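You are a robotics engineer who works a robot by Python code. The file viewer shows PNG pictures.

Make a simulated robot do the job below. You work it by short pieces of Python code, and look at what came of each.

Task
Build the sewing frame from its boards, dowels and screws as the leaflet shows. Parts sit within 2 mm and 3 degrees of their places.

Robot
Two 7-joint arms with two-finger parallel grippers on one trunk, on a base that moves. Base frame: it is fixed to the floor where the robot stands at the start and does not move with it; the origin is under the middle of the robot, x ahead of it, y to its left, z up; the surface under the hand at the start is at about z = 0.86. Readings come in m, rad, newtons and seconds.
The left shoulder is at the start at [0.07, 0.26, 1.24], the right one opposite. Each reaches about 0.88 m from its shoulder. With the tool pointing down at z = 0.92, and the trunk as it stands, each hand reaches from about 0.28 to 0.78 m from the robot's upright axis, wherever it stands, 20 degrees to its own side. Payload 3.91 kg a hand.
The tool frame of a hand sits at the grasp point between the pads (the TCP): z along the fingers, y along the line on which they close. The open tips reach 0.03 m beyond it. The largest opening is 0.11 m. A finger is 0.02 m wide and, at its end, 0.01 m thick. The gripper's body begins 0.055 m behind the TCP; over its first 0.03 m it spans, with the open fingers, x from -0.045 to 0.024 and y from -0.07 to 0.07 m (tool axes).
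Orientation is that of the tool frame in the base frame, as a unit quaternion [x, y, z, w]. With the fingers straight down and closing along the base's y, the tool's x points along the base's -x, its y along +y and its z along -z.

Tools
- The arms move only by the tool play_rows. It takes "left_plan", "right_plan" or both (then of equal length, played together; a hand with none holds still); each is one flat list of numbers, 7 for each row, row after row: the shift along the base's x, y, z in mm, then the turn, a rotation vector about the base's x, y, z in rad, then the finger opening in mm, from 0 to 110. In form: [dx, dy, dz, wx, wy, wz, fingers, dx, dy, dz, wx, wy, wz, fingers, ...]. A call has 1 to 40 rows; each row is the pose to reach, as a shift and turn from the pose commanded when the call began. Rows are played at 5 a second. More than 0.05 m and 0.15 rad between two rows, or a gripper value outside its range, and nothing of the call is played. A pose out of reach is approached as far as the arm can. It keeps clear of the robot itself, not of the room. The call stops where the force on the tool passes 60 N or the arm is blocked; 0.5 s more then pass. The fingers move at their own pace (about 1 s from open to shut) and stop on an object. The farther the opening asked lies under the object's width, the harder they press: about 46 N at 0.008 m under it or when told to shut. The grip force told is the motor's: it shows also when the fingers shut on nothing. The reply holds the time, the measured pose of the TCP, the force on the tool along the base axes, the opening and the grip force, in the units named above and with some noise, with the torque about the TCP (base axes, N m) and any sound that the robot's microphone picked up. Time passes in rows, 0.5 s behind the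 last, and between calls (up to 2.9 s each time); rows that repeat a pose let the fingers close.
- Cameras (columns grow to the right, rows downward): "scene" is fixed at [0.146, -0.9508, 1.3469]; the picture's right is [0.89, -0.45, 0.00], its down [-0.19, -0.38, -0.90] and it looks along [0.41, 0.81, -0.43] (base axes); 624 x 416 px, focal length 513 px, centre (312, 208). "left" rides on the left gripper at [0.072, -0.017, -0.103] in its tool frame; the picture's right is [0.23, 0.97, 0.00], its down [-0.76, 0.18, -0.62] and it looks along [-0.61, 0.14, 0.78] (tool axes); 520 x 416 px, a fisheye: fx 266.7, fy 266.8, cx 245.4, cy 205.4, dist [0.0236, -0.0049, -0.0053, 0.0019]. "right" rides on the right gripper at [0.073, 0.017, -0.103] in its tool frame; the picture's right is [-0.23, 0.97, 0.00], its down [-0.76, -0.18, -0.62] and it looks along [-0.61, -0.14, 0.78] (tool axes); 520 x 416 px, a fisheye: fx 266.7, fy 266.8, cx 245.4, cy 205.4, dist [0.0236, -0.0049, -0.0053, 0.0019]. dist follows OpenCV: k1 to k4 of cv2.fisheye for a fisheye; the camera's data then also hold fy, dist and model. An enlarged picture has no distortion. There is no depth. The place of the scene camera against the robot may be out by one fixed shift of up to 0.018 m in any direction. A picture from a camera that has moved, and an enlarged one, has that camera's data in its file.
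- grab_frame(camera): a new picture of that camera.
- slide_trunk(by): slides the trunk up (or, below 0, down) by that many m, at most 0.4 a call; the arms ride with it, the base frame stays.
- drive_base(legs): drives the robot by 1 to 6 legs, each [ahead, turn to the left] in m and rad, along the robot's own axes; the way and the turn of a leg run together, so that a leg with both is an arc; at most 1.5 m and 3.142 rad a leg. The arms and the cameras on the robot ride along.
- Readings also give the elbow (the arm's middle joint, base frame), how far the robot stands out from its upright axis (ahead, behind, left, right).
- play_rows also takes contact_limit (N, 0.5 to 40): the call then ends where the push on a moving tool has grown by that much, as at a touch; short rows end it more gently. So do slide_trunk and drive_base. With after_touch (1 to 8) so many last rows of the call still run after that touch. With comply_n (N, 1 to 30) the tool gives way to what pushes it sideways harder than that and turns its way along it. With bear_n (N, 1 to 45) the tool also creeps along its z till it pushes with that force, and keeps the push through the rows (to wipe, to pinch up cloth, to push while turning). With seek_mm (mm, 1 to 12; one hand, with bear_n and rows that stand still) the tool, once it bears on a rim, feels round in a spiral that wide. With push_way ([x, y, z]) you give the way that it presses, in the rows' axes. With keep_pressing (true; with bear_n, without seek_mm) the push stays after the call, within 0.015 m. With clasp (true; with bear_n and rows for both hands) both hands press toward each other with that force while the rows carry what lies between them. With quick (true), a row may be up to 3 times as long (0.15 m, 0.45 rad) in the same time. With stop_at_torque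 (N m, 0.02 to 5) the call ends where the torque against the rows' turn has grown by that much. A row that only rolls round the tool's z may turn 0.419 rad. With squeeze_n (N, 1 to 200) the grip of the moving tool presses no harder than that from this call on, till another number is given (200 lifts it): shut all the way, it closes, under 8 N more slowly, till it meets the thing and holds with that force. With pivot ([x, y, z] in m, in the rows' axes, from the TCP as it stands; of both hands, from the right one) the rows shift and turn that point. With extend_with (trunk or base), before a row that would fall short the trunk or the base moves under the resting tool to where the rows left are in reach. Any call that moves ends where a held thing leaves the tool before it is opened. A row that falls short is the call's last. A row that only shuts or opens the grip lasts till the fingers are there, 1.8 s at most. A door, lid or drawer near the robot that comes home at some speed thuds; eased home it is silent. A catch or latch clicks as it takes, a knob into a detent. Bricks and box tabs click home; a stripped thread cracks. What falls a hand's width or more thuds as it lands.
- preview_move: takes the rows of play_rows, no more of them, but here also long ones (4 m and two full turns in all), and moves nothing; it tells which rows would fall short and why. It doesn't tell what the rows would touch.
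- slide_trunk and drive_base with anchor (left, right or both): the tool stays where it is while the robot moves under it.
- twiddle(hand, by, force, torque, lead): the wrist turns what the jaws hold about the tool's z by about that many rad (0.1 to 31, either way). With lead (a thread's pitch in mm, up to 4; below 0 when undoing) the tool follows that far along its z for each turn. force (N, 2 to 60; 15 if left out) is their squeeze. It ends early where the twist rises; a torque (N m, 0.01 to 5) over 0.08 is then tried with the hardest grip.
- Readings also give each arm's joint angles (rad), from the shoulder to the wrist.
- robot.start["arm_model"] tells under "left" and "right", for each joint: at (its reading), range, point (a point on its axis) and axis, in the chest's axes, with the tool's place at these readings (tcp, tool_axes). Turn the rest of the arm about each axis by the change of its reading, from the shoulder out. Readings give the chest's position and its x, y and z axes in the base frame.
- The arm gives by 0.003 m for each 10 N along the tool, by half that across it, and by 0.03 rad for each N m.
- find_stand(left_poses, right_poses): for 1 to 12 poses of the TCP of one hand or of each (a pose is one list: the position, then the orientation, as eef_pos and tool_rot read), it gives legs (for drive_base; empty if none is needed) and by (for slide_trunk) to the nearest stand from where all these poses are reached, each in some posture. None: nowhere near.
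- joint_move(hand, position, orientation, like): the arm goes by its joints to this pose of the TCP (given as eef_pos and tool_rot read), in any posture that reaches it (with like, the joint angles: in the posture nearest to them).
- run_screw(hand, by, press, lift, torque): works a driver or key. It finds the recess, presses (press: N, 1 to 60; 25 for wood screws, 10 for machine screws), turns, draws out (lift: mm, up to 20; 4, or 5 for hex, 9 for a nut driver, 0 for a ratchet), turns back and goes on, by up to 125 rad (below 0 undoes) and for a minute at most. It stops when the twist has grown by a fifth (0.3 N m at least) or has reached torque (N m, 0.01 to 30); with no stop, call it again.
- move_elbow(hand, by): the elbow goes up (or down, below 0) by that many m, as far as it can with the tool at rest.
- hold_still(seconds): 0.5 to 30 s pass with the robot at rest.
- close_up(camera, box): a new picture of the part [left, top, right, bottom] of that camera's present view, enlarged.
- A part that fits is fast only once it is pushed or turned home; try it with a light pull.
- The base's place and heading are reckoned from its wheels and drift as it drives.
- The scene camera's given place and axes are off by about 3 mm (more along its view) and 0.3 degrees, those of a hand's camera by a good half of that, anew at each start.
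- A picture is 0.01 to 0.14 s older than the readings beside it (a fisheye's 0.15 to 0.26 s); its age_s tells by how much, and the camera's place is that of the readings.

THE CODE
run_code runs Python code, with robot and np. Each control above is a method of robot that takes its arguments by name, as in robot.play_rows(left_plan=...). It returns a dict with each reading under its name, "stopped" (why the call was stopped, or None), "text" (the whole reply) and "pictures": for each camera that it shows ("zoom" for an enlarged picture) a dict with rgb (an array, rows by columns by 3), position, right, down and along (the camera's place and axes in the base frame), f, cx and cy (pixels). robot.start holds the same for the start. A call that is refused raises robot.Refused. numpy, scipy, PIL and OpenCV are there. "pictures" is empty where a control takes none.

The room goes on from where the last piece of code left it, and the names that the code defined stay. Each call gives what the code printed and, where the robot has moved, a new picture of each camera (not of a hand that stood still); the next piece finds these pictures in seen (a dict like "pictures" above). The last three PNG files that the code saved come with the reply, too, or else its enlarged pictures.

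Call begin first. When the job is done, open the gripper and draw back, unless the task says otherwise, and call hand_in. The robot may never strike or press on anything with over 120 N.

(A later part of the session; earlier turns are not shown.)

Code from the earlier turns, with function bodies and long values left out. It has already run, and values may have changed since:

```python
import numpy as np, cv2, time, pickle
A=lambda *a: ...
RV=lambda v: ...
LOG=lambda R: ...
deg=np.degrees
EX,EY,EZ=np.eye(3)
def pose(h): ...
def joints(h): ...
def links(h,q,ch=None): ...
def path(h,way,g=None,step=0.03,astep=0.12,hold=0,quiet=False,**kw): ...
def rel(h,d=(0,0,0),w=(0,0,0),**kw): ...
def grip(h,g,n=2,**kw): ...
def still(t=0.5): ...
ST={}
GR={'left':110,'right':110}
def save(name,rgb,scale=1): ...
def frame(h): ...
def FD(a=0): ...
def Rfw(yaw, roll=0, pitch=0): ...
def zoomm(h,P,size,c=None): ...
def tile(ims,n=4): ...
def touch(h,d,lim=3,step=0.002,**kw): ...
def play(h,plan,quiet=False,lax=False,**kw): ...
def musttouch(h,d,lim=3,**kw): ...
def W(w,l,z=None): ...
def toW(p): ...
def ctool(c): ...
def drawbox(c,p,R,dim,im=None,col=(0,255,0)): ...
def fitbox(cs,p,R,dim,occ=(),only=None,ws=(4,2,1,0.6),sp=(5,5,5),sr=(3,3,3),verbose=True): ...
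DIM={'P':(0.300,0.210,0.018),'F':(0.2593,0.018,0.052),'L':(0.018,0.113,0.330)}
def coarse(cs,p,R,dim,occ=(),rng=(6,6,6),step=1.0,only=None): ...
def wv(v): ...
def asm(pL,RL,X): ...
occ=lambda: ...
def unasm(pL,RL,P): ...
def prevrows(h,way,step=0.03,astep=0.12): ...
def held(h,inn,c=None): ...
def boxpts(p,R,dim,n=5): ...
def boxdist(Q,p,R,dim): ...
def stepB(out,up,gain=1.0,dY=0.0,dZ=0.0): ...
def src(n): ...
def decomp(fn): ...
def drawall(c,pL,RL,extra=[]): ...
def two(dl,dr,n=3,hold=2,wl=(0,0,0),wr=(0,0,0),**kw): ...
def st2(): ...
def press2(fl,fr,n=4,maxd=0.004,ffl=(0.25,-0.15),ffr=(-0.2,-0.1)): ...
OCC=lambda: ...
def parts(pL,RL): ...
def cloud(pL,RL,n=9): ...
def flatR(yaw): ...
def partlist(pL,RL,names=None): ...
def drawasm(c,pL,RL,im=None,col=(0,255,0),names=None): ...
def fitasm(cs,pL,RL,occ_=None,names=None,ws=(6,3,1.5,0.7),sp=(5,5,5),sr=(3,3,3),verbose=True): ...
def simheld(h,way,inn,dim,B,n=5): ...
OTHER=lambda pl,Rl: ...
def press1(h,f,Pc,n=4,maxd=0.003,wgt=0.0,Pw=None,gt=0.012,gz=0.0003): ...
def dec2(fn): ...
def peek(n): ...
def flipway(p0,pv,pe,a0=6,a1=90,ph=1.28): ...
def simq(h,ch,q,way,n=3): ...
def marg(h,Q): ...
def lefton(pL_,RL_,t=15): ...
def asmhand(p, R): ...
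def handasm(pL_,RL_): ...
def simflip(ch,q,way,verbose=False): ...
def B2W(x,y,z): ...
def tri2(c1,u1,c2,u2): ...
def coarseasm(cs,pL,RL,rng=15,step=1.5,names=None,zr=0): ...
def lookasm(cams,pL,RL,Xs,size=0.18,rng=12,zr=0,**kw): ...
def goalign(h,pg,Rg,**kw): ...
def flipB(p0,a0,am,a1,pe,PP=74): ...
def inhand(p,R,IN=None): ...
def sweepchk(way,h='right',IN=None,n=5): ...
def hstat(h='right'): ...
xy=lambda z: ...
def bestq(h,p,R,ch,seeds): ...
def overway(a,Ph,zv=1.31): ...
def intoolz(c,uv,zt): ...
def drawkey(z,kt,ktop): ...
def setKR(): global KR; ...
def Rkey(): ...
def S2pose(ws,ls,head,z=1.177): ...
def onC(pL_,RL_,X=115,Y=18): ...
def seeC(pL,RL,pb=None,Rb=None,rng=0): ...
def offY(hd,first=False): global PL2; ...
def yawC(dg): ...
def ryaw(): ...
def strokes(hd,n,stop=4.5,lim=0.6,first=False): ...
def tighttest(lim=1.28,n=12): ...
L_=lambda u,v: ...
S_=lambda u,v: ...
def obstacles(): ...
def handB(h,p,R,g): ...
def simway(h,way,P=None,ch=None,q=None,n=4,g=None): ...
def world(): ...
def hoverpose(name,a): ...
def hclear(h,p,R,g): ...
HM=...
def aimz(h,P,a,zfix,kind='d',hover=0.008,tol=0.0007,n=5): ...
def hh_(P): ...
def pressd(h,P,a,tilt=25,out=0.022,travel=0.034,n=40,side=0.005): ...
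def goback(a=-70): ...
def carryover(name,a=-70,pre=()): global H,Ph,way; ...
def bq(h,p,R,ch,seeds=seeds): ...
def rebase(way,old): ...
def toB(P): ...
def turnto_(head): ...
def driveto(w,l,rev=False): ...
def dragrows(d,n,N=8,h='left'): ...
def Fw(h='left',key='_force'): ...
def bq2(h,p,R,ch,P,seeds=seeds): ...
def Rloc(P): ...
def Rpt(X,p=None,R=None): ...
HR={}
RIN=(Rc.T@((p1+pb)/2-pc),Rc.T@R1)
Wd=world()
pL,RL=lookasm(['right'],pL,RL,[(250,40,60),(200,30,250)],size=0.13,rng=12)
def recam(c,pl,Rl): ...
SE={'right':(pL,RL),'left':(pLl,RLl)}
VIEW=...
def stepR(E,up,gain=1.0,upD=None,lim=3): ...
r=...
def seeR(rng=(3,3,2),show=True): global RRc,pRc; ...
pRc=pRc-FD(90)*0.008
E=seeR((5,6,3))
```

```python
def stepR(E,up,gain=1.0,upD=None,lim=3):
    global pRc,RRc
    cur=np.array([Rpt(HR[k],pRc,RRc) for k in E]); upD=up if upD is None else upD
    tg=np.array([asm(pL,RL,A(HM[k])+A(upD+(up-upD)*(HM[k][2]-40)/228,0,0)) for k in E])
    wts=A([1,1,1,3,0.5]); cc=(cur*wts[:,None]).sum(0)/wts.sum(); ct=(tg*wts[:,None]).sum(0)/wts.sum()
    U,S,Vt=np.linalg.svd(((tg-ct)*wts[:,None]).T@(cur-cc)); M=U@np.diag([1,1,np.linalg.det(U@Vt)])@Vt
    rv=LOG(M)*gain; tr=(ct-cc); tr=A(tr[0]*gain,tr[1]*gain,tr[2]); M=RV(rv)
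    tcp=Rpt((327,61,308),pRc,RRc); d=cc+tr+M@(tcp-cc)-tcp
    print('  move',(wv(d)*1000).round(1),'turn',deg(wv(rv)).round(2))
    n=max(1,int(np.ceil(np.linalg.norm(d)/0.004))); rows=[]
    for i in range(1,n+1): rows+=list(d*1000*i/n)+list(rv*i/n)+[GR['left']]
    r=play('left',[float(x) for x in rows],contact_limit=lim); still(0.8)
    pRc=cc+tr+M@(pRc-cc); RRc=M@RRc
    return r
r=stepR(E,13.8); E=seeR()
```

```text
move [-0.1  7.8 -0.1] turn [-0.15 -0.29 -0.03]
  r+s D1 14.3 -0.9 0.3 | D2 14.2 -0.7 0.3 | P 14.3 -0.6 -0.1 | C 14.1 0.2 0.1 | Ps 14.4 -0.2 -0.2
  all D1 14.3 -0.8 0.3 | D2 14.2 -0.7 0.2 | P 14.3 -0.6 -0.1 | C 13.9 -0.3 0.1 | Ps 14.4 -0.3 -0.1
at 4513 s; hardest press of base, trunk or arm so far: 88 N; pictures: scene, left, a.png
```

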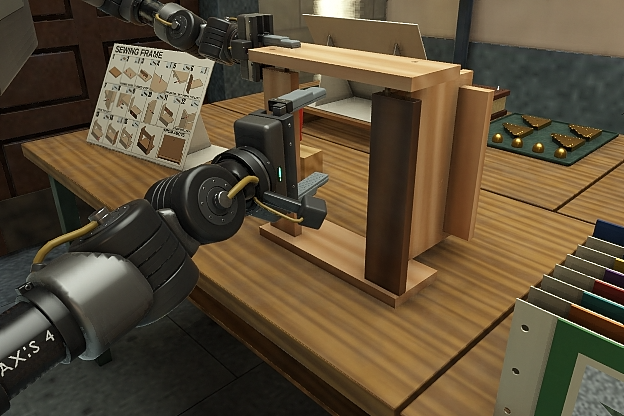

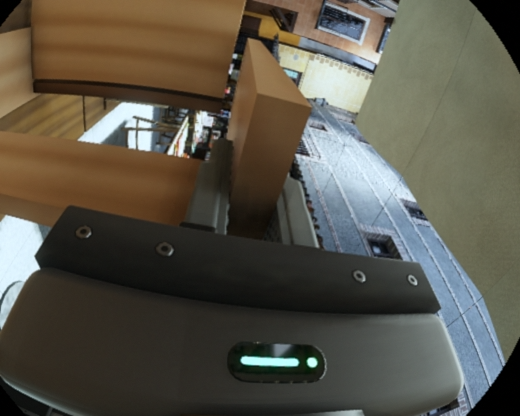

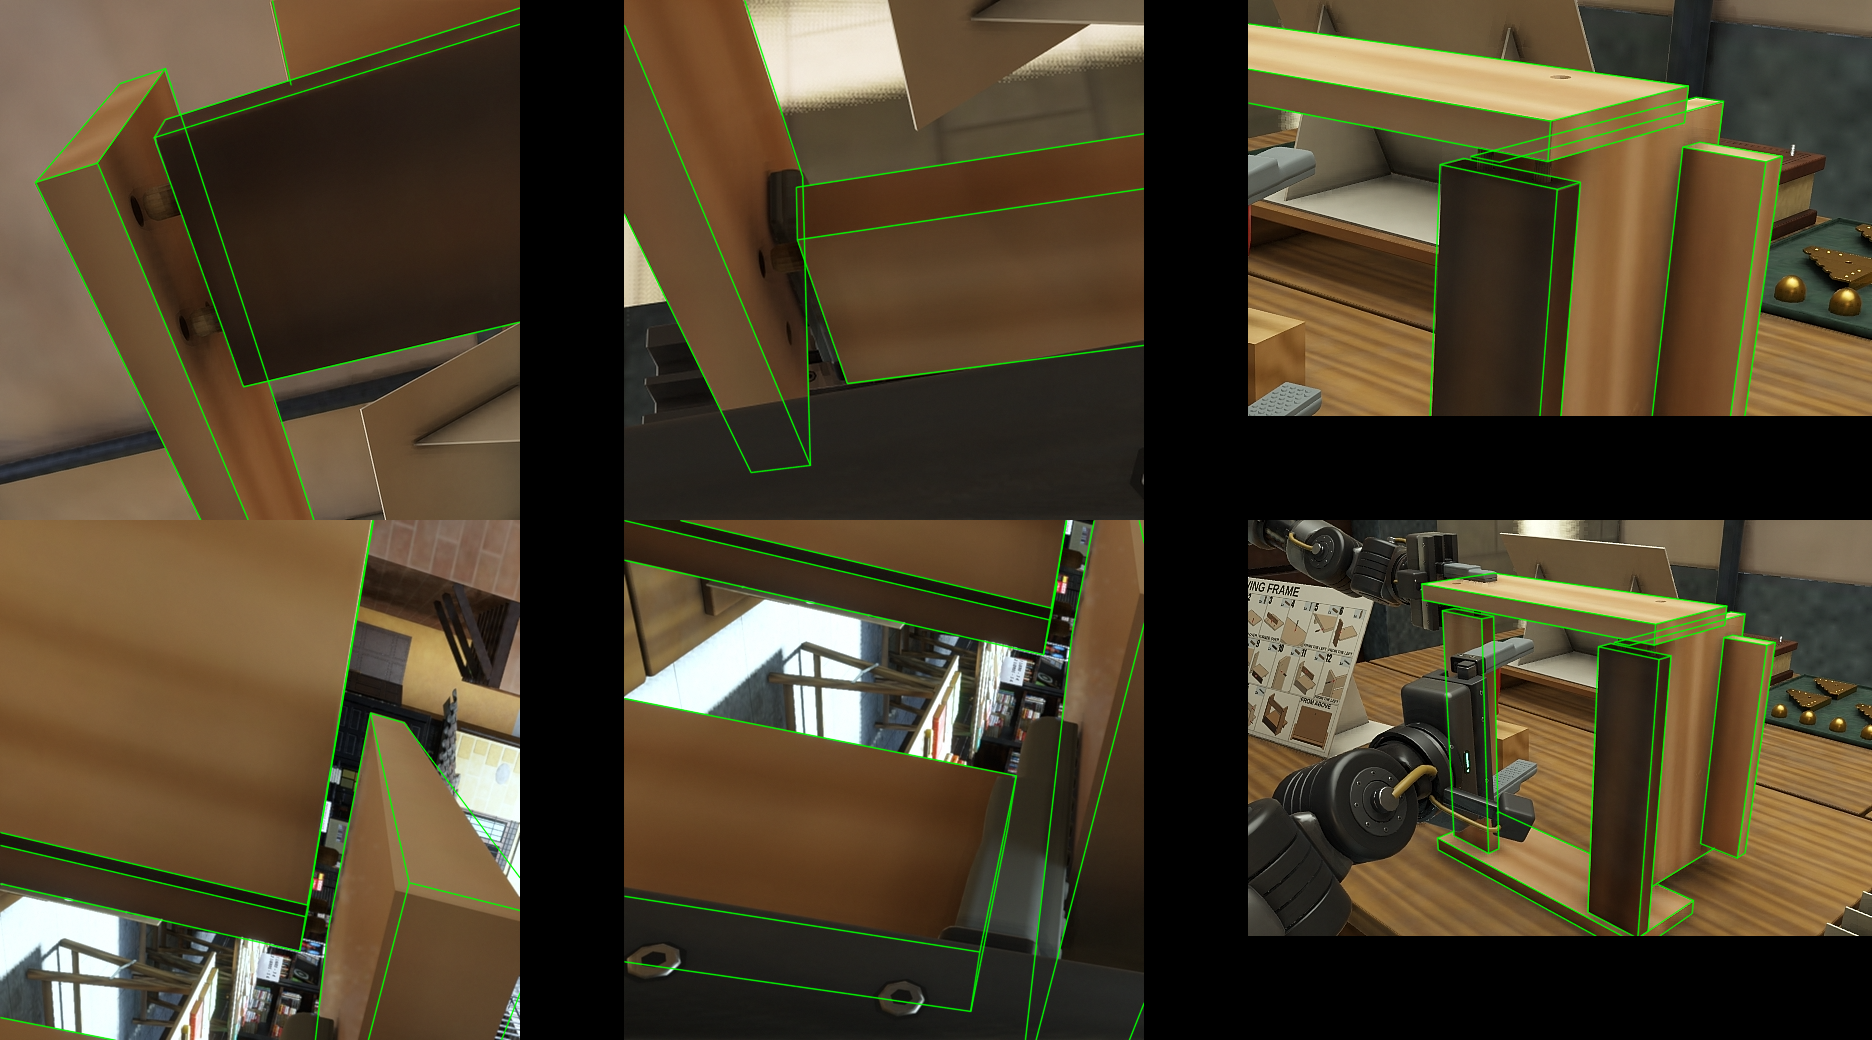

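```python
r=touch('left',FD()*0.0006+A(0,0,-0.008),4,step=0.001); still(0.8); print(r['stopped'] is not None,Fw(key='_mean force'),wv(A(ST['left_wrist_torque'])).round(2))
pRc=pRc-EZ*0.004; E=seeR((3,3,4))
```

```text
True [ 0.1  0.8 -1.4] [ 0.49  0.08 -0.05]
  r+s D1 8.8 -0.6 -0.0 | D2 8.6 -0.5 -0.0 | P 8.6 -0.4 -0.4 | C 7.2 0.2 -0.2 | Ps 8.6 -0.0 -0.4
  all D1 8.8 -0.9 -0.1 | D2 8.6 -0.7 -0.1 | P 8.5 -0.6 -0.4 | C 7.1 -0.1 -0.3 | Ps 8.6 -0.3 -0.5
at 4516 s; hardest press of base, trunk or arm so far: 88 N; pictures: scene, left, a.png
```

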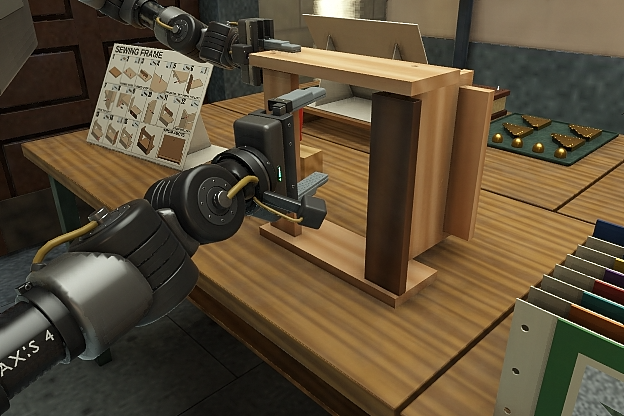

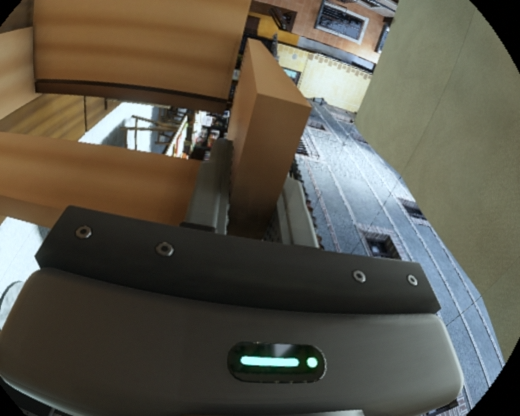

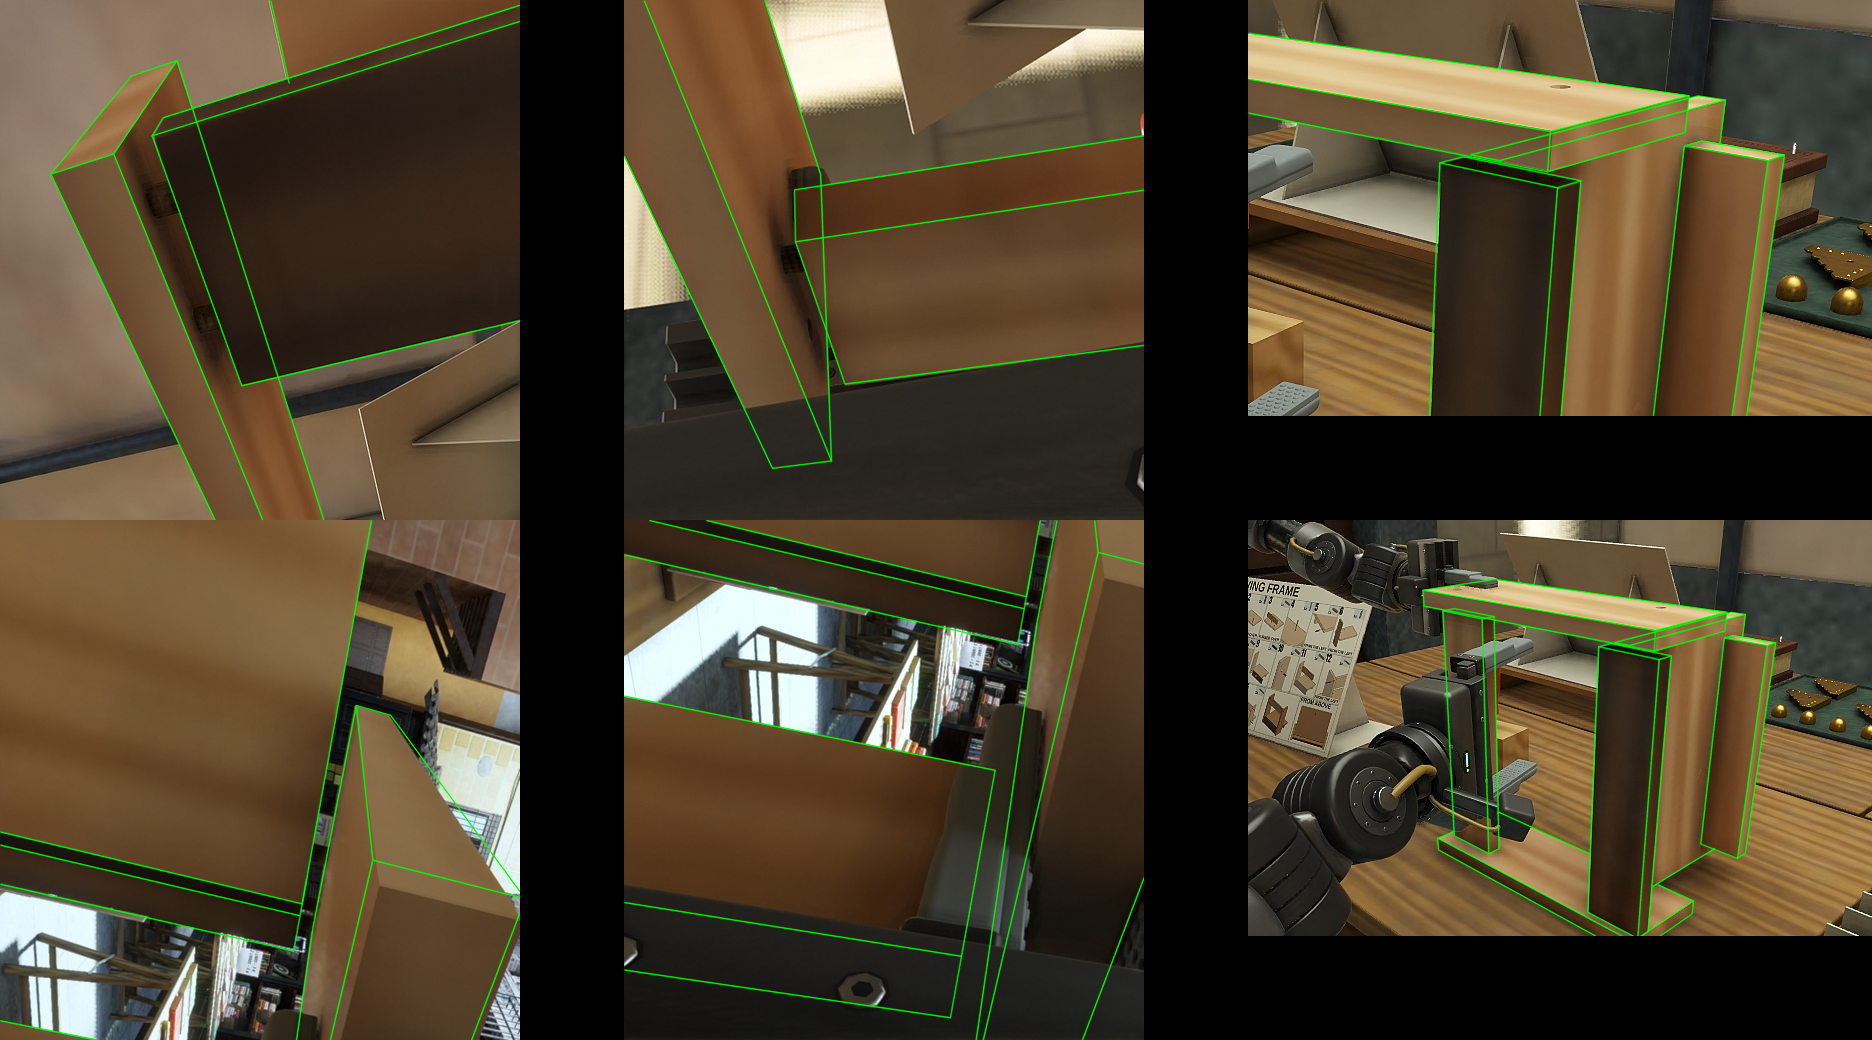

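```python
peek('two'); peek('press2'); peek('press1'); peek('st2')
ptR=Rpt((336,31,40),pRc,RRc); print(toW(ptR))
for yaw,roll,pit in ((10,-90,60),(10,-45,65),(0,-90,70)):
    Rp=Rfw(yaw,roll,pit); K=A(0,0,0.03)
    w_=[(W(0.22,-0.54,1.22),Rfw(yaw,-90,20)),(W(0.31,-0.54,1.29),Rfw(yaw,roll,45)),(ptR+EZ*0.04-Rp@K,Rp),(ptR-EZ*0.02-Rp@K,Rp)]
    print(yaw,roll,pit); simway('right',w_,Wd,g=0); print(prevrows('right',w_)[:200])
```

```text
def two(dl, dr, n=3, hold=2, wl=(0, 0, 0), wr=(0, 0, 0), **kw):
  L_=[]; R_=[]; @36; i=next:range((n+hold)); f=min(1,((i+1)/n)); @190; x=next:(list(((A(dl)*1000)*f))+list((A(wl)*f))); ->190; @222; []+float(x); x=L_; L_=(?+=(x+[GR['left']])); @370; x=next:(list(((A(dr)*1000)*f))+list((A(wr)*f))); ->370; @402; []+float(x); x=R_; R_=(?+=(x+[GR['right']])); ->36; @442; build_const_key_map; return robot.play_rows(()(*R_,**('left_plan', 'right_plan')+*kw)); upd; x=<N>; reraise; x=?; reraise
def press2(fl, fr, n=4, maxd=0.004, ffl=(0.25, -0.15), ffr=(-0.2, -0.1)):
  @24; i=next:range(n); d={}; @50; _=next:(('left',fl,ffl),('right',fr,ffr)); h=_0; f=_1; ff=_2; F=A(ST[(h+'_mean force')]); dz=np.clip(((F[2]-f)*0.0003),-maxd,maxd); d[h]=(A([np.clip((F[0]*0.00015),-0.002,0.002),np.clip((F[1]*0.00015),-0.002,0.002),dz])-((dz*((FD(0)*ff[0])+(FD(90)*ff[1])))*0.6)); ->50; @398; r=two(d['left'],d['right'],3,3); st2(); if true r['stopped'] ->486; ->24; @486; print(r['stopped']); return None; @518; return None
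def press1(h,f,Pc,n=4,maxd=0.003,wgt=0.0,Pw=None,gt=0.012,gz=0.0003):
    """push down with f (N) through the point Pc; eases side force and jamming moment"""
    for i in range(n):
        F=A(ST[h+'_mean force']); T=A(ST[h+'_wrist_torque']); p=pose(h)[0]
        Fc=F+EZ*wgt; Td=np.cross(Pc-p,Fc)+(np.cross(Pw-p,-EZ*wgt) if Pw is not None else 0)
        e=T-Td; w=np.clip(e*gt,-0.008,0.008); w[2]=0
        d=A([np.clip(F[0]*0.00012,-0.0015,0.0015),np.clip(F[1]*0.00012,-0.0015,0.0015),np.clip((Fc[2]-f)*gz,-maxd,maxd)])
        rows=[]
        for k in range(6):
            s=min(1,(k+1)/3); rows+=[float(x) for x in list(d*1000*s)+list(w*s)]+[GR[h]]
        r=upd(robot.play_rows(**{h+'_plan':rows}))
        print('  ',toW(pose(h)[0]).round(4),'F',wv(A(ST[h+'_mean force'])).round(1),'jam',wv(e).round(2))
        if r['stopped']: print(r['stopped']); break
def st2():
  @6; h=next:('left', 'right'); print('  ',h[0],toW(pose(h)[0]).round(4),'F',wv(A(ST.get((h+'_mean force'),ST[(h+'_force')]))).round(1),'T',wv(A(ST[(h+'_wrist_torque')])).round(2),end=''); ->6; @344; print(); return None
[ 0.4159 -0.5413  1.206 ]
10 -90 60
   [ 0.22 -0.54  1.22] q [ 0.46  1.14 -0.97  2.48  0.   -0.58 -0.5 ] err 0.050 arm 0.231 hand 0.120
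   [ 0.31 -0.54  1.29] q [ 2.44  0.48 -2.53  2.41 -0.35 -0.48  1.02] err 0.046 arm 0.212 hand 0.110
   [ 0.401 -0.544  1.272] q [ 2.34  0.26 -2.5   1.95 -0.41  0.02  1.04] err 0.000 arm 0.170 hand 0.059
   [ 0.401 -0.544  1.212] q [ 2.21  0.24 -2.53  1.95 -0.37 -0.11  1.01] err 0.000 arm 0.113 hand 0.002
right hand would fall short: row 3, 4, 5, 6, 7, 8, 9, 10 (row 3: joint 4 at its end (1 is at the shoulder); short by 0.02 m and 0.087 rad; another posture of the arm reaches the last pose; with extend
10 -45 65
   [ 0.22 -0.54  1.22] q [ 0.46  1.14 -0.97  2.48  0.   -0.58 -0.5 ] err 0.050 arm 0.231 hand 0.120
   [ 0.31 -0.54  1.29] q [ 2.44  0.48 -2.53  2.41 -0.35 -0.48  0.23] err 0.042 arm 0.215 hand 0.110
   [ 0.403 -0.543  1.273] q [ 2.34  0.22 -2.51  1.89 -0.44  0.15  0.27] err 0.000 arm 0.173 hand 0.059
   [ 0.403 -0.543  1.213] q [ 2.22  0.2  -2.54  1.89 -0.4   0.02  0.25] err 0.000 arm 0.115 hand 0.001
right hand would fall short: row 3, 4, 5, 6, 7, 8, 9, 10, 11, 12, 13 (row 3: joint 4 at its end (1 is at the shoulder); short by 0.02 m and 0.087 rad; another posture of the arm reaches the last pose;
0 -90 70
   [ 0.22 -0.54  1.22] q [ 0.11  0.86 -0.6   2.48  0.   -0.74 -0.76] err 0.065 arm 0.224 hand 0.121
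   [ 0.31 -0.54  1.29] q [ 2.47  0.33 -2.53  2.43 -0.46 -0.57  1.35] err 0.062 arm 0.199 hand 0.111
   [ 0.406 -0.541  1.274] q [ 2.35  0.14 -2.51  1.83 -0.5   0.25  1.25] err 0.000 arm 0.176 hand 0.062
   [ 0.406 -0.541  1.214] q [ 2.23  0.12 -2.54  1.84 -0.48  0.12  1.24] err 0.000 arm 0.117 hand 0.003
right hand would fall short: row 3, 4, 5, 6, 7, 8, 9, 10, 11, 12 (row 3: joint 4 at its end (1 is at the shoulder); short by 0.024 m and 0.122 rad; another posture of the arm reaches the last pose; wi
at 4516 s; hardest press of base, trunk or arm so far: 88 N; pictures: scene
```

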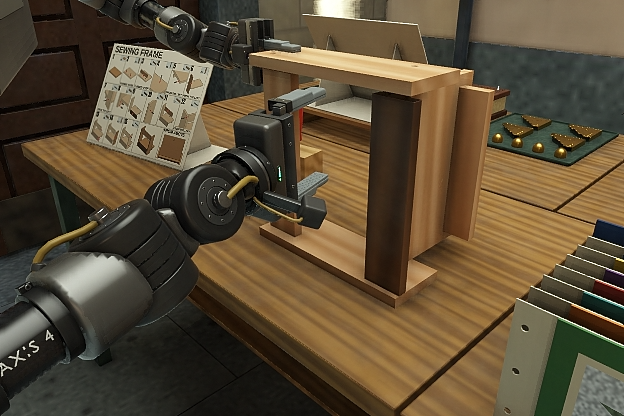

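```python
for yaw,roll,pit in ((35,-90,68),(50,-90,68)):
    Rp=Rfw(yaw,roll,pit); K=A(0,0,0.03)
    w_=[(W(0.32,-0.56,1.16),Rfw(28,-90,0)),(W(0.335,-0.57,1.27),Rfw(yaw,-90,5)),(W(0.42,-0.56,1.29),Rfw(yaw,roll,35)),(ptR+EZ*0.04-Rp@K,Rp),(ptR-EZ*0.02-Rp@K,Rp)]
    print(yaw,roll,pit); simway('right',w_,Wd,g=0); print(prevrows('right',w_)[:200])
```

```text
35 -90 68
   [ 0.32 -0.56  1.16] q [ 0.17  0.73 -0.46  2.06 -0.31 -0.02 -0.79] err 0.000 arm 0.151 hand 0.046
   [ 0.335 -0.57   1.27 ] q [ 0.52  0.85 -0.45  2.15 -0.58 -0.06 -0.39] err 0.000 arm 0.147 hand 0.043
   [ 0.42 -0.56  1.29] q [ 1.19  0.65 -0.77  1.85 -1.22 -0.18 -0.05] err 0.000 arm 0.150 hand 0.075
   [ 0.407 -0.548  1.274] q [ 1.7   0.47 -1.38  1.64 -1.44  0.06  0.2 ] err 0.000 arm 0.161 hand 0.061
   [ 0.407 -0.548  1.214] q [ 1.59  0.48 -1.41  1.66 -1.36 -0.03  0.17] err 0.000 arm 0.114 hand 0.002
every row is in reach
50 -90 68
   [ 0.32 -0.56  1.16] q [ 0.17  0.73 -0.46  2.06 -0.31 -0.02 -0.79] err 0.000 arm 0.151 hand 0.046
   [ 0.335 -0.57   1.27 ] q [ 0.64  0.85 -0.5   1.97 -0.71  0.29 -0.46] err 0.000 arm 0.142 hand 0.043
   [ 0.42 -0.56  1.29] q [ 1.25  0.64 -0.82  1.67 -1.23  0.1  -0.33] err 0.000 arm 0.146 hand 0.076
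   [ 0.409 -0.55   1.274] q [ 1.7   0.46 -1.38  1.54 -1.44  0.17 -0.13] err 0.000 arm 0.161 hand 0.061
   [ 0.409 -0.55   1.214] q [ 1.6   0.48 -1.42  1.57 -1.36  0.09 -0.16] err 0.000 arm 0.112 hand 0.002
every row is in reach
at 4516 s; hardest press of base, trunk or arm so far: 88 N; pictures: scene
```

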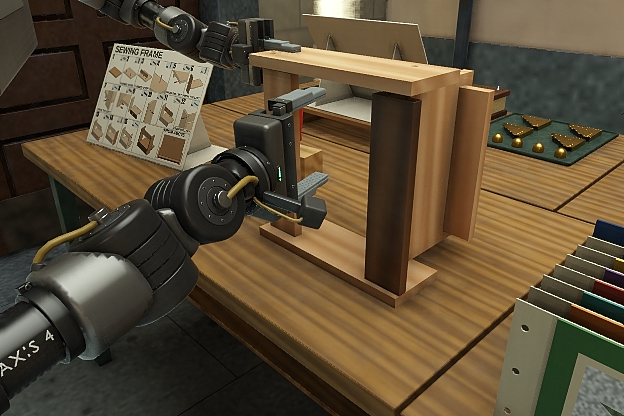

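```python
Rp=Rfw(35,-90,68); K=A(0,0.008,0.029); print(Rp[:,1])
w_=[(W(0.32,-0.56,1.16),Rfw(28,-90,0)),(W(0.335,-0.57,1.27),Rfw(35,-90,5)),(W(0.42,-0.56,1.29),Rfw(35,-90,35)),(ptR+EZ*0.03-Rp@K,Rp)]
grip('right',0,2)
r=path('right',w_,step=0.02,astep=0.08); print(r['stopped'],joints('right').round(2))
still(0.6); c=frame('right'); pc,Rc=ctool(c); print(unasm(pL,RL,pc+Rc@K).round(1))
save('a.png',drawbox(c,pRc,RRc,DIM['R']),2)
```

```text
[-0.5639 -0.736  -0.3746]
None [ 1.77  0.46 -1.54  1.64 -1.3   0.11  0.22]
[373.9  31.5  38.8]
at 4523 s; hardest press of base, trunk or arm so far: 88 N; pictures: scene, right, a.png
```

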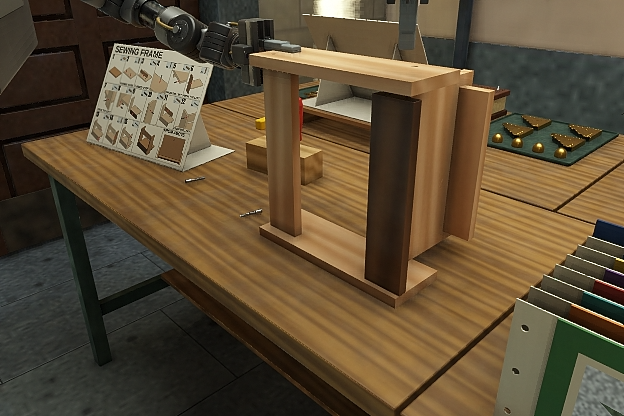

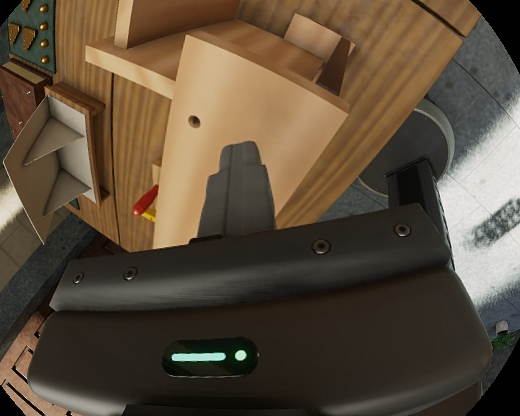

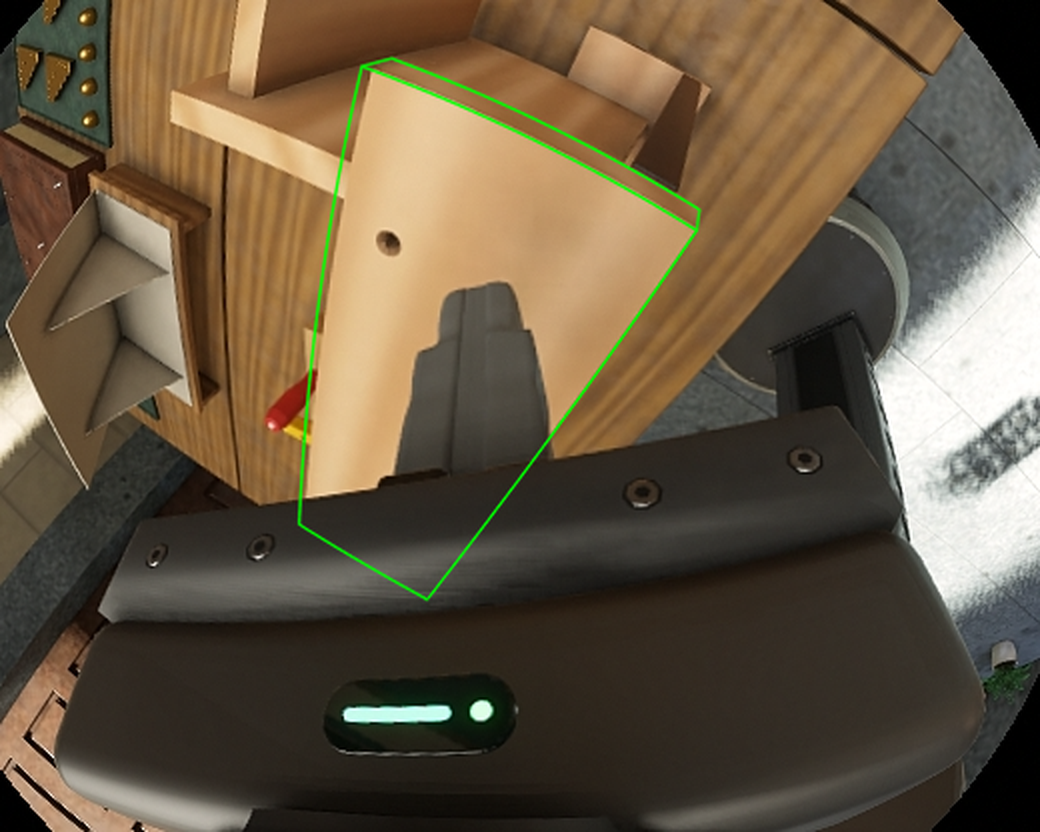

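```python
musttouch('right',(0,0,-0.04),3,step=0.002); two(A(0,0,0),A(0,0,0),1,3); st2()
press2(4,30,n=4,maxd=0.004,ffl=(0,0),ffr=(0,0))
VIEW['right']=[((327,56,30),0.08),((200,40,30),0.16)]
def seeR2(cams=('scene',)):
    global pRc,RRc
    o0=list(occ()); Z=[]
    for cn in cams:
        c=frame(cn); pl,Rl=SE[cn]; z=[zoomm(cn,asm(pl,Rl,X),s,c) for X,s in VIEW[cn]]
        M=Rl@RL.T; o=o0+[(pl+M@(pRc-pL),M@RRc,A(DIM['R'])+A(0.006,0.008,0.008))]
        pl,Rl=fitasm(z,pl,Rl,o,ws=(2.5,1.2,0.6),sp=(1.5,1.5,1.5),sr=(0.3,0.3,0.3),verbose=False); SE[cn]=(pl,Rl)
        Z+=[recam(x,pl,Rl) for x in z]
    o=o0+[(b[0],b[1],b[2]) for b in partlist(pL,RL).values()]
    pb=coarse(Z,pRc,RRc,DIM['R'],o,rng=(0,0,5),step=0.5)
    pRc,RRc=fitbox(Z,pb,RRc,DIM['R'],o,ws=(2,1.2,0.7),sp=(0.3,0.3,3),sr=(1,1,0.1),verbose=False)
    E={k:RL.T@(Rpt(HR[k],pRc,RRc)-asm(pL,RL,HM[k]))*1000 for k in ('D1','D2','P','C','Ps')}
    print('  '+' | '.join('%s %.1f %.1f %.1f'%(k,*E[k]) for k in E))
    save('a.png',tile([drawbox(z,pRc,RRc,DIM['R'],drawasm(z,pL,RL)) for z in Z],2),1.3)
    return E
pRc=pRc-EZ*0.002; E=seeR2()
```

```text
l [ 0.4391 -0.2743  1.1929] F [ 0.3  1.1 -3.5] T [ 0.46  0.07 -0.03]   r [ 0.4124 -0.5438  1.2356] F [-0.1  1.   0.7] T [ 0.05 -0.04  0.01]
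   l [ 0.4389 -0.2715  1.1923] F [ 3.8 -0.9  2. ] T [ 0.58  0.17 -0.08]   r [ 0.4122 -0.5438  1.2352] F [-0.   1.1  6.5] T [ 0.05 -0.05 -0.02]
   l [ 0.4389 -0.2715  1.1922] F [ 2.8 -1.3  2.6] T [ 0.59  0.23 -0.05]   r [ 0.4132 -0.5428  1.2329] F [ 0.6 -0.2 11.6] T [ 0.01 -0.06  0.01]
   l [ 0.4389 -0.2715  1.1919] F [ 2.4 -0.4  2.7] T [ 0.66  0.19 -0.1 ]   r [ 0.4127 -0.5436  1.2322] F [-0.1 -1.3 17.2] T [-0.05 -0.09 -0.02]
   l [ 0.4405 -0.2726  1.1914] F [ 2.7 -0.3  2.6] T [ 0.71  0.19 -0.08]   r [ 0.4136 -0.5438  1.2308] F [ 1.  -3.3 24.2] T [-0.1  -0.09  0.01]
  coarse [ 0.  0. -1.] 12.25
  D1 5.3 -0.3 -0.3 | D2 5.3 -0.2 -0.3 | P 5.3 -0.1 -0.6 | C 4.9 -0.0 -0.5 | Ps 5.3 0.2 -0.6
at 4534 s; hardest press of base, trunk or arm so far: 88 N; pictures: scene, right, a.png
```

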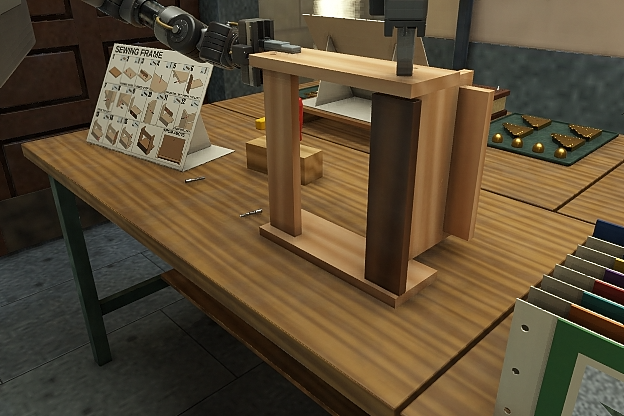

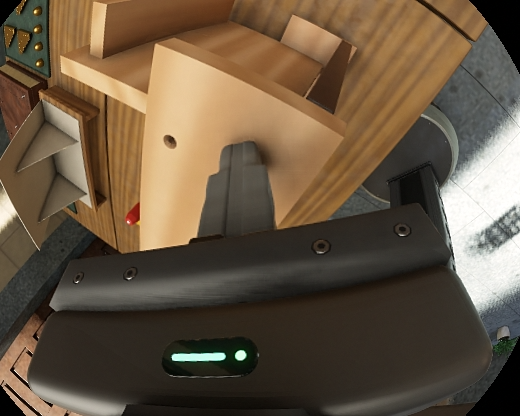

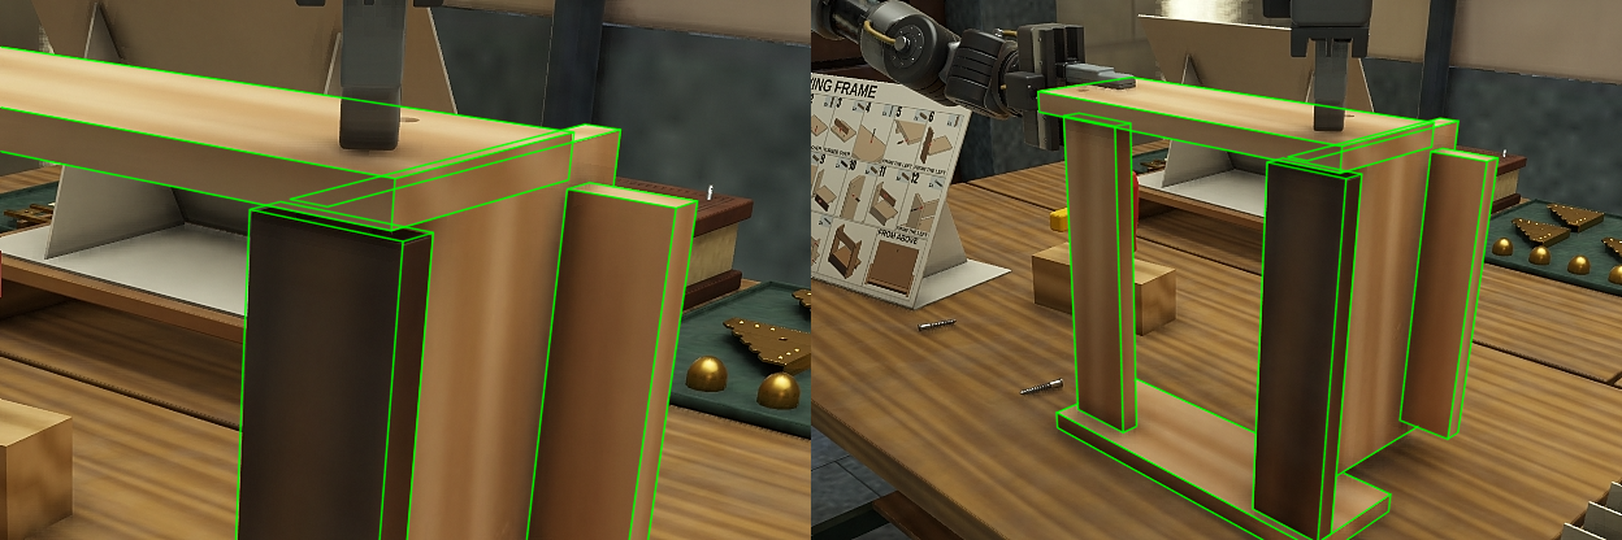

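```python
grip('left',50,2); st2()
r=rel('left',FD(90)*0.085,step=0.012,contact_limit=6); print(r['stopped']); assert r['stopped'] is None
Wd2=np.vstack([Wd,boxpts(pRc,RRc,DIM['R'])])
ptL=Rpt((336,31,185),pRc,RRc); Rq=Rfw(-70,90,66); KL=A(0,-0.008,0.029); print(Rq[:,1])
w_=[(W(0.45,-0.19,1.29),Rfw(-85,90,10)),(W(0.45,-0.29,1.31),Rfw(-75,90,40)),(ptL+EZ*0.03-Rq@KL,Rq),(ptL-EZ*0.02-Rq@KL,Rq)]
simway('left',w_,Wd2,g=0); t=prevrows('left',w_); print(t)
print([ (toW(x).round(2)) for x in links('right',joints('right'))[3:]])
```

```text
l [ 0.4414 -0.2728  1.1897] F [ 0.1 -0.2 -0.1] T [-0.02  0.02 -0.02]   r [ 0.4136 -0.5438  1.2306] F [ 1.5 -3.1 22.8] T [-0.09 -0.09  0.01]
None
[ 0.5567 -0.7243  0.4067]
   [ 0.45 -0.19  1.29] q [ 1.2   1.3  -1.42  2.21 -0.11  0.15 -0.23] err 0.000 arm 0.149 hand 0.033
   [ 0.45 -0.29  1.31] q [ 1.69  0.83 -1.43  2.19 -0.92 -0.2   0.44] err 0.000 arm 0.151 hand 0.068
   [ 0.413 -0.392  1.262] q [ 1.82  0.28 -1.58  1.84 -1.25 -0.04  0.76] err 0.000 arm 0.134 hand 0.034
   [ 0.413 -0.392  1.212] q [ 1.73  0.28 -1.63  1.85 -1.2  -0.14  0.74] err 0.000 arm 0.084 hand 0.000
every row is in reach
[array([ 0.14, -0.74,  1.47]), array([ 0.32, -0.6 ,  1.48]), array([ 0.35, -0.59,  1.41]), array([ 0.37, -0.57,  1.35]), array([ 0.41, -0.54,  1.23])]
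at 4540 s; hardest press of base, trunk or arm so far: 88 N; pictures: scene, left
```

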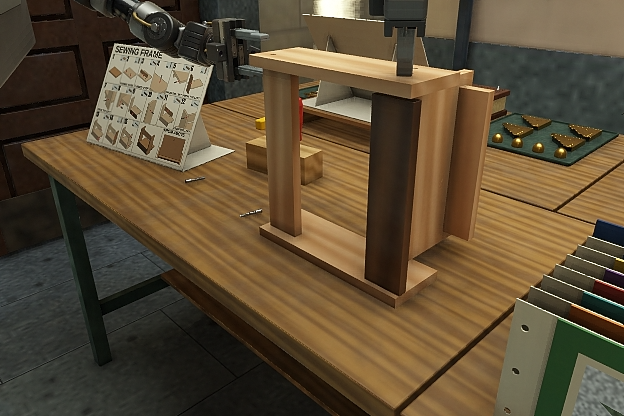

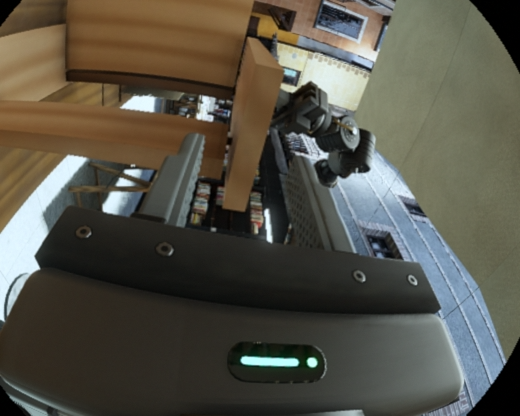

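```python
r=path('left',w_[:1],step=0.02); grip('left',0,2)
r=path('left',w_[1:3],step=0.02,astep=0.08); print(r['stopped'],joints('left').round(2))
musttouch('left',(0,0,-0.045),3,step=0.002); two(A(0,0,0),A(0,0,0),1,3); st2()
p,R=pose('left'); print(unasm(pL,RL,p+R@KL).round(1))
press2(25,38,n=5,maxd=0.004,ffl=(0,0),ffr=(0,0))
pRc=pRc-EZ*0.002; E=seeR2()
```

```text
None [ 1.83  0.28 -1.59  1.84 -1.24 -0.03  0.77]
   l [ 0.4163 -0.3935  1.2322] F [-0.8  0.5  1.1] T [ 0.04 -0.01  0.01]   r [ 0.4115 -0.5441  1.2312] F [-0.9  0.2  3.2] T [-0.01 -0.01  0.  ]
[340.8  34.3 183.2]
   l [ 0.4169 -0.3946  1.2316] F [1.7 2.  9.6] T [ 0.01 -0.06 -0.02]   r [ 0.4111 -0.544   1.2307] F [ 1.  -2.4 11.5] T [-0.02 -0.07  0.02]
   l [ 0.4162 -0.3913  1.2305] F [ 2.7  0.4 15.2] T [-0.06 -0.09  0.02]   r [ 0.4133 -0.5442  1.2317] F [ 0.8 -0.9 17.2] T [-0.01 -0.06 -0.03]
   l [ 0.4156 -0.394   1.2289] F [ 3.  -1.4 18.2] T [-0.1  -0.06 -0.01]   r [ 0.4136 -0.5448  1.2301] F [ 1.6 -2.1 22. ] T [-0.02 -0.1  -0.01]
   l [ 0.4161 -0.3923  1.2291] F [ 4.1 -1.2 19.4] T [-0.11 -0.14  0.01]   r [ 0.4127 -0.5451  1.2281] F [ 1.3 -3.  27.6] T [ 0.02 -0.13  0.01]
   l [ 0.414  -0.3933  1.2285] F [ 3.5 -0.8 20.4] T [-0.14 -0.12  0.  ]   r [ 0.4125 -0.5435  1.2276] F [ 0.1 -2.3 32.1] T [ 0.01 -0.07  0.  ]
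  coarse [ 0.  0. -1.] 13.24
  D1 2.3 -0.2 -0.3 | D2 2.4 -0.2 -0.3 | P 2.4 -0.1 -0.5 | C 2.5 -0.3 -0.4 | Ps 2.4 0.2 -0.4
at 4557 s; hardest press of base, trunk or arm so far: 88 N; pictures: scene, right, left, a.png
```

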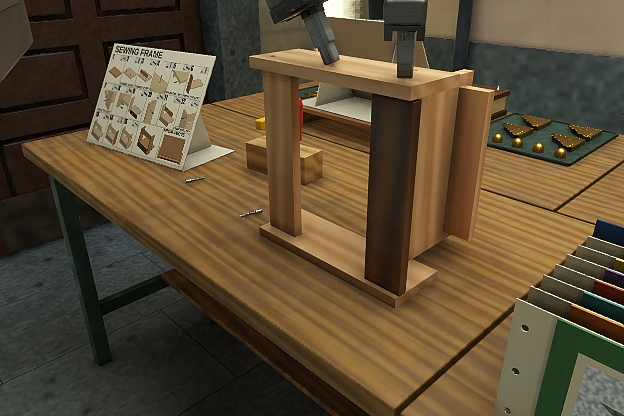

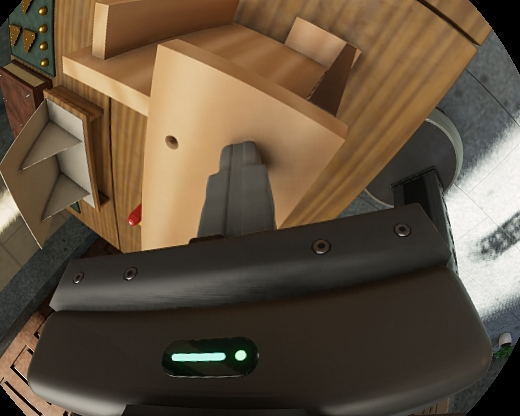

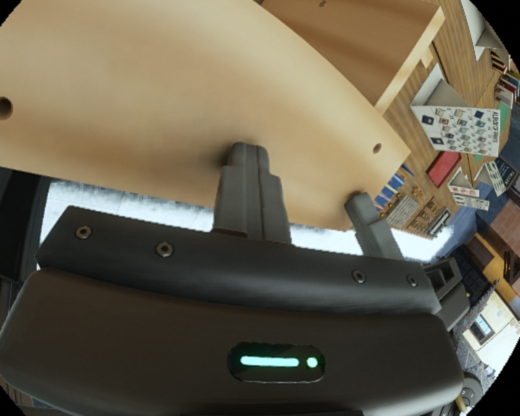

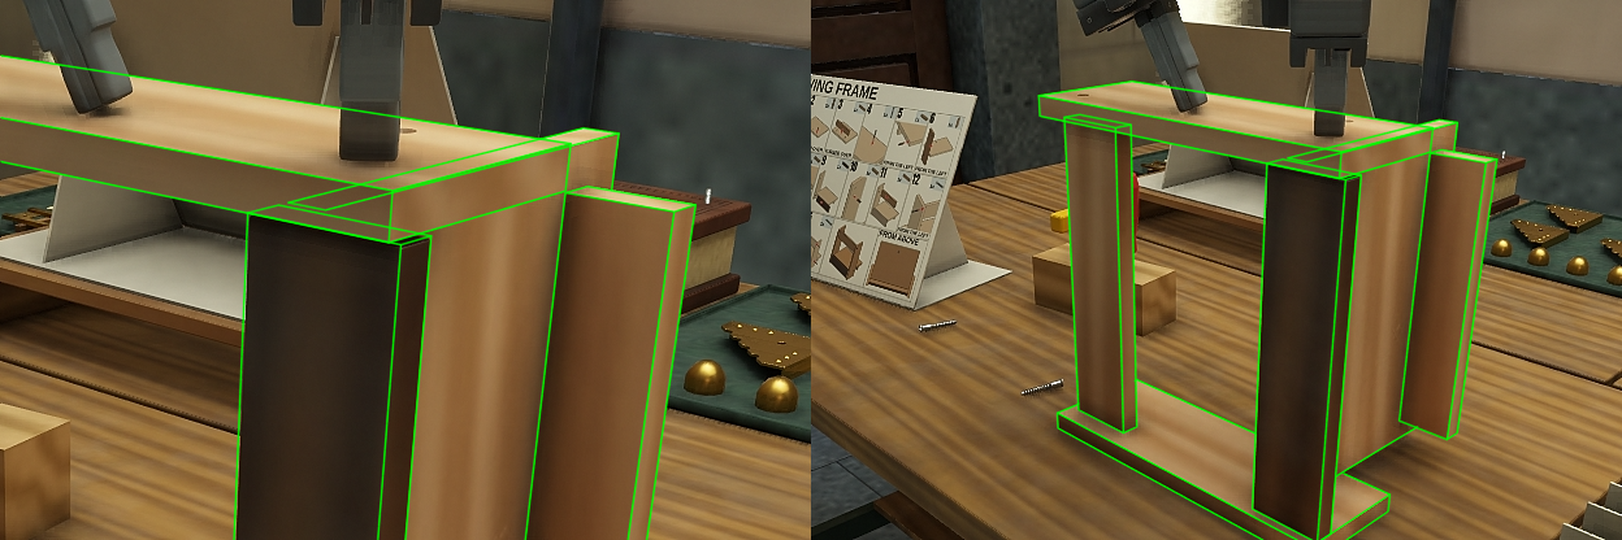

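```python
press2(42,54,n=6,maxd=0.004,ffl=(0,0),ffr=(0,0))
pRc=pRc-EZ*0.0015; E=seeR2(); print(joints('left').round(2),joints('right').round(2))
```

```text
l [ 0.4147 -0.393   1.2279] F [ 4.5 -1.1 26.4] T [-0.15 -0.14 -0.01]   r [ 0.413  -0.5444  1.228 ] F [ 0.5 -3.5 36. ] T [-0.02 -0.1  -0.02]
   l [ 0.416  -0.3934  1.2256] F [ 4.2  0.2 31.4] T [-0.08 -0.16  0.02]   r [ 0.4116 -0.5441  1.2252] F [ 3.  -3.7 41.1] T [ 0.01 -0.2  -0.03]
   l [ 0.4153 -0.3926  1.2248] F [ 4.8 -1.2 35.1] T [-0.2  -0.18  0.02]   r [ 0.4125 -0.5438  1.2238] F [ 2.3 -2.7 44.7] T [ 0.05 -0.2  -0.02]
   l [ 0.4153 -0.3926  1.2246] F [ 4.6 -0.7 37. ] T [-0.17 -0.19  0.02]   r [ 0.4125 -0.5439  1.2235] F [ 1.4 -2.6 49.7] T [ 0.12 -0.19 -0.01]
   l [ 0.4153 -0.3925  1.2244] F [ 4.  -1.6 40.2] T [-0.27 -0.1   0.05]   r [ 0.4124 -0.544   1.2235] F [ 2.3 -2.4 51.3] T [ 0.13 -0.25  0.  ]
   l [ 0.4153 -0.3925  1.2244] F [ 2.8 -1.2 39.8] T [-0.21 -0.11  0.03]   r [ 0.4124 -0.544   1.2234] F [ 1.4 -1.7 53.2] T [ 0.17 -0.24 -0.05]
  coarse [ 0.   0.  -1.5] 13.36
  D1 -0.9 -0.2 -0.2 | D2 -0.8 -0.2 -0.2 | P -0.7 -0.2 -0.4 | C -0.3 -0.9 -0.4 | Ps -0.6 0.2 -0.2
[ 1.74  0.29 -1.64  1.84 -1.17 -0.14  0.72] [ 1.7   0.49 -1.61  1.66 -1.16  0.02  0.19]
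at 4565 s; hardest press of base, trunk or arm so far: 88 N; pictures: scene, right, left, a.png
```

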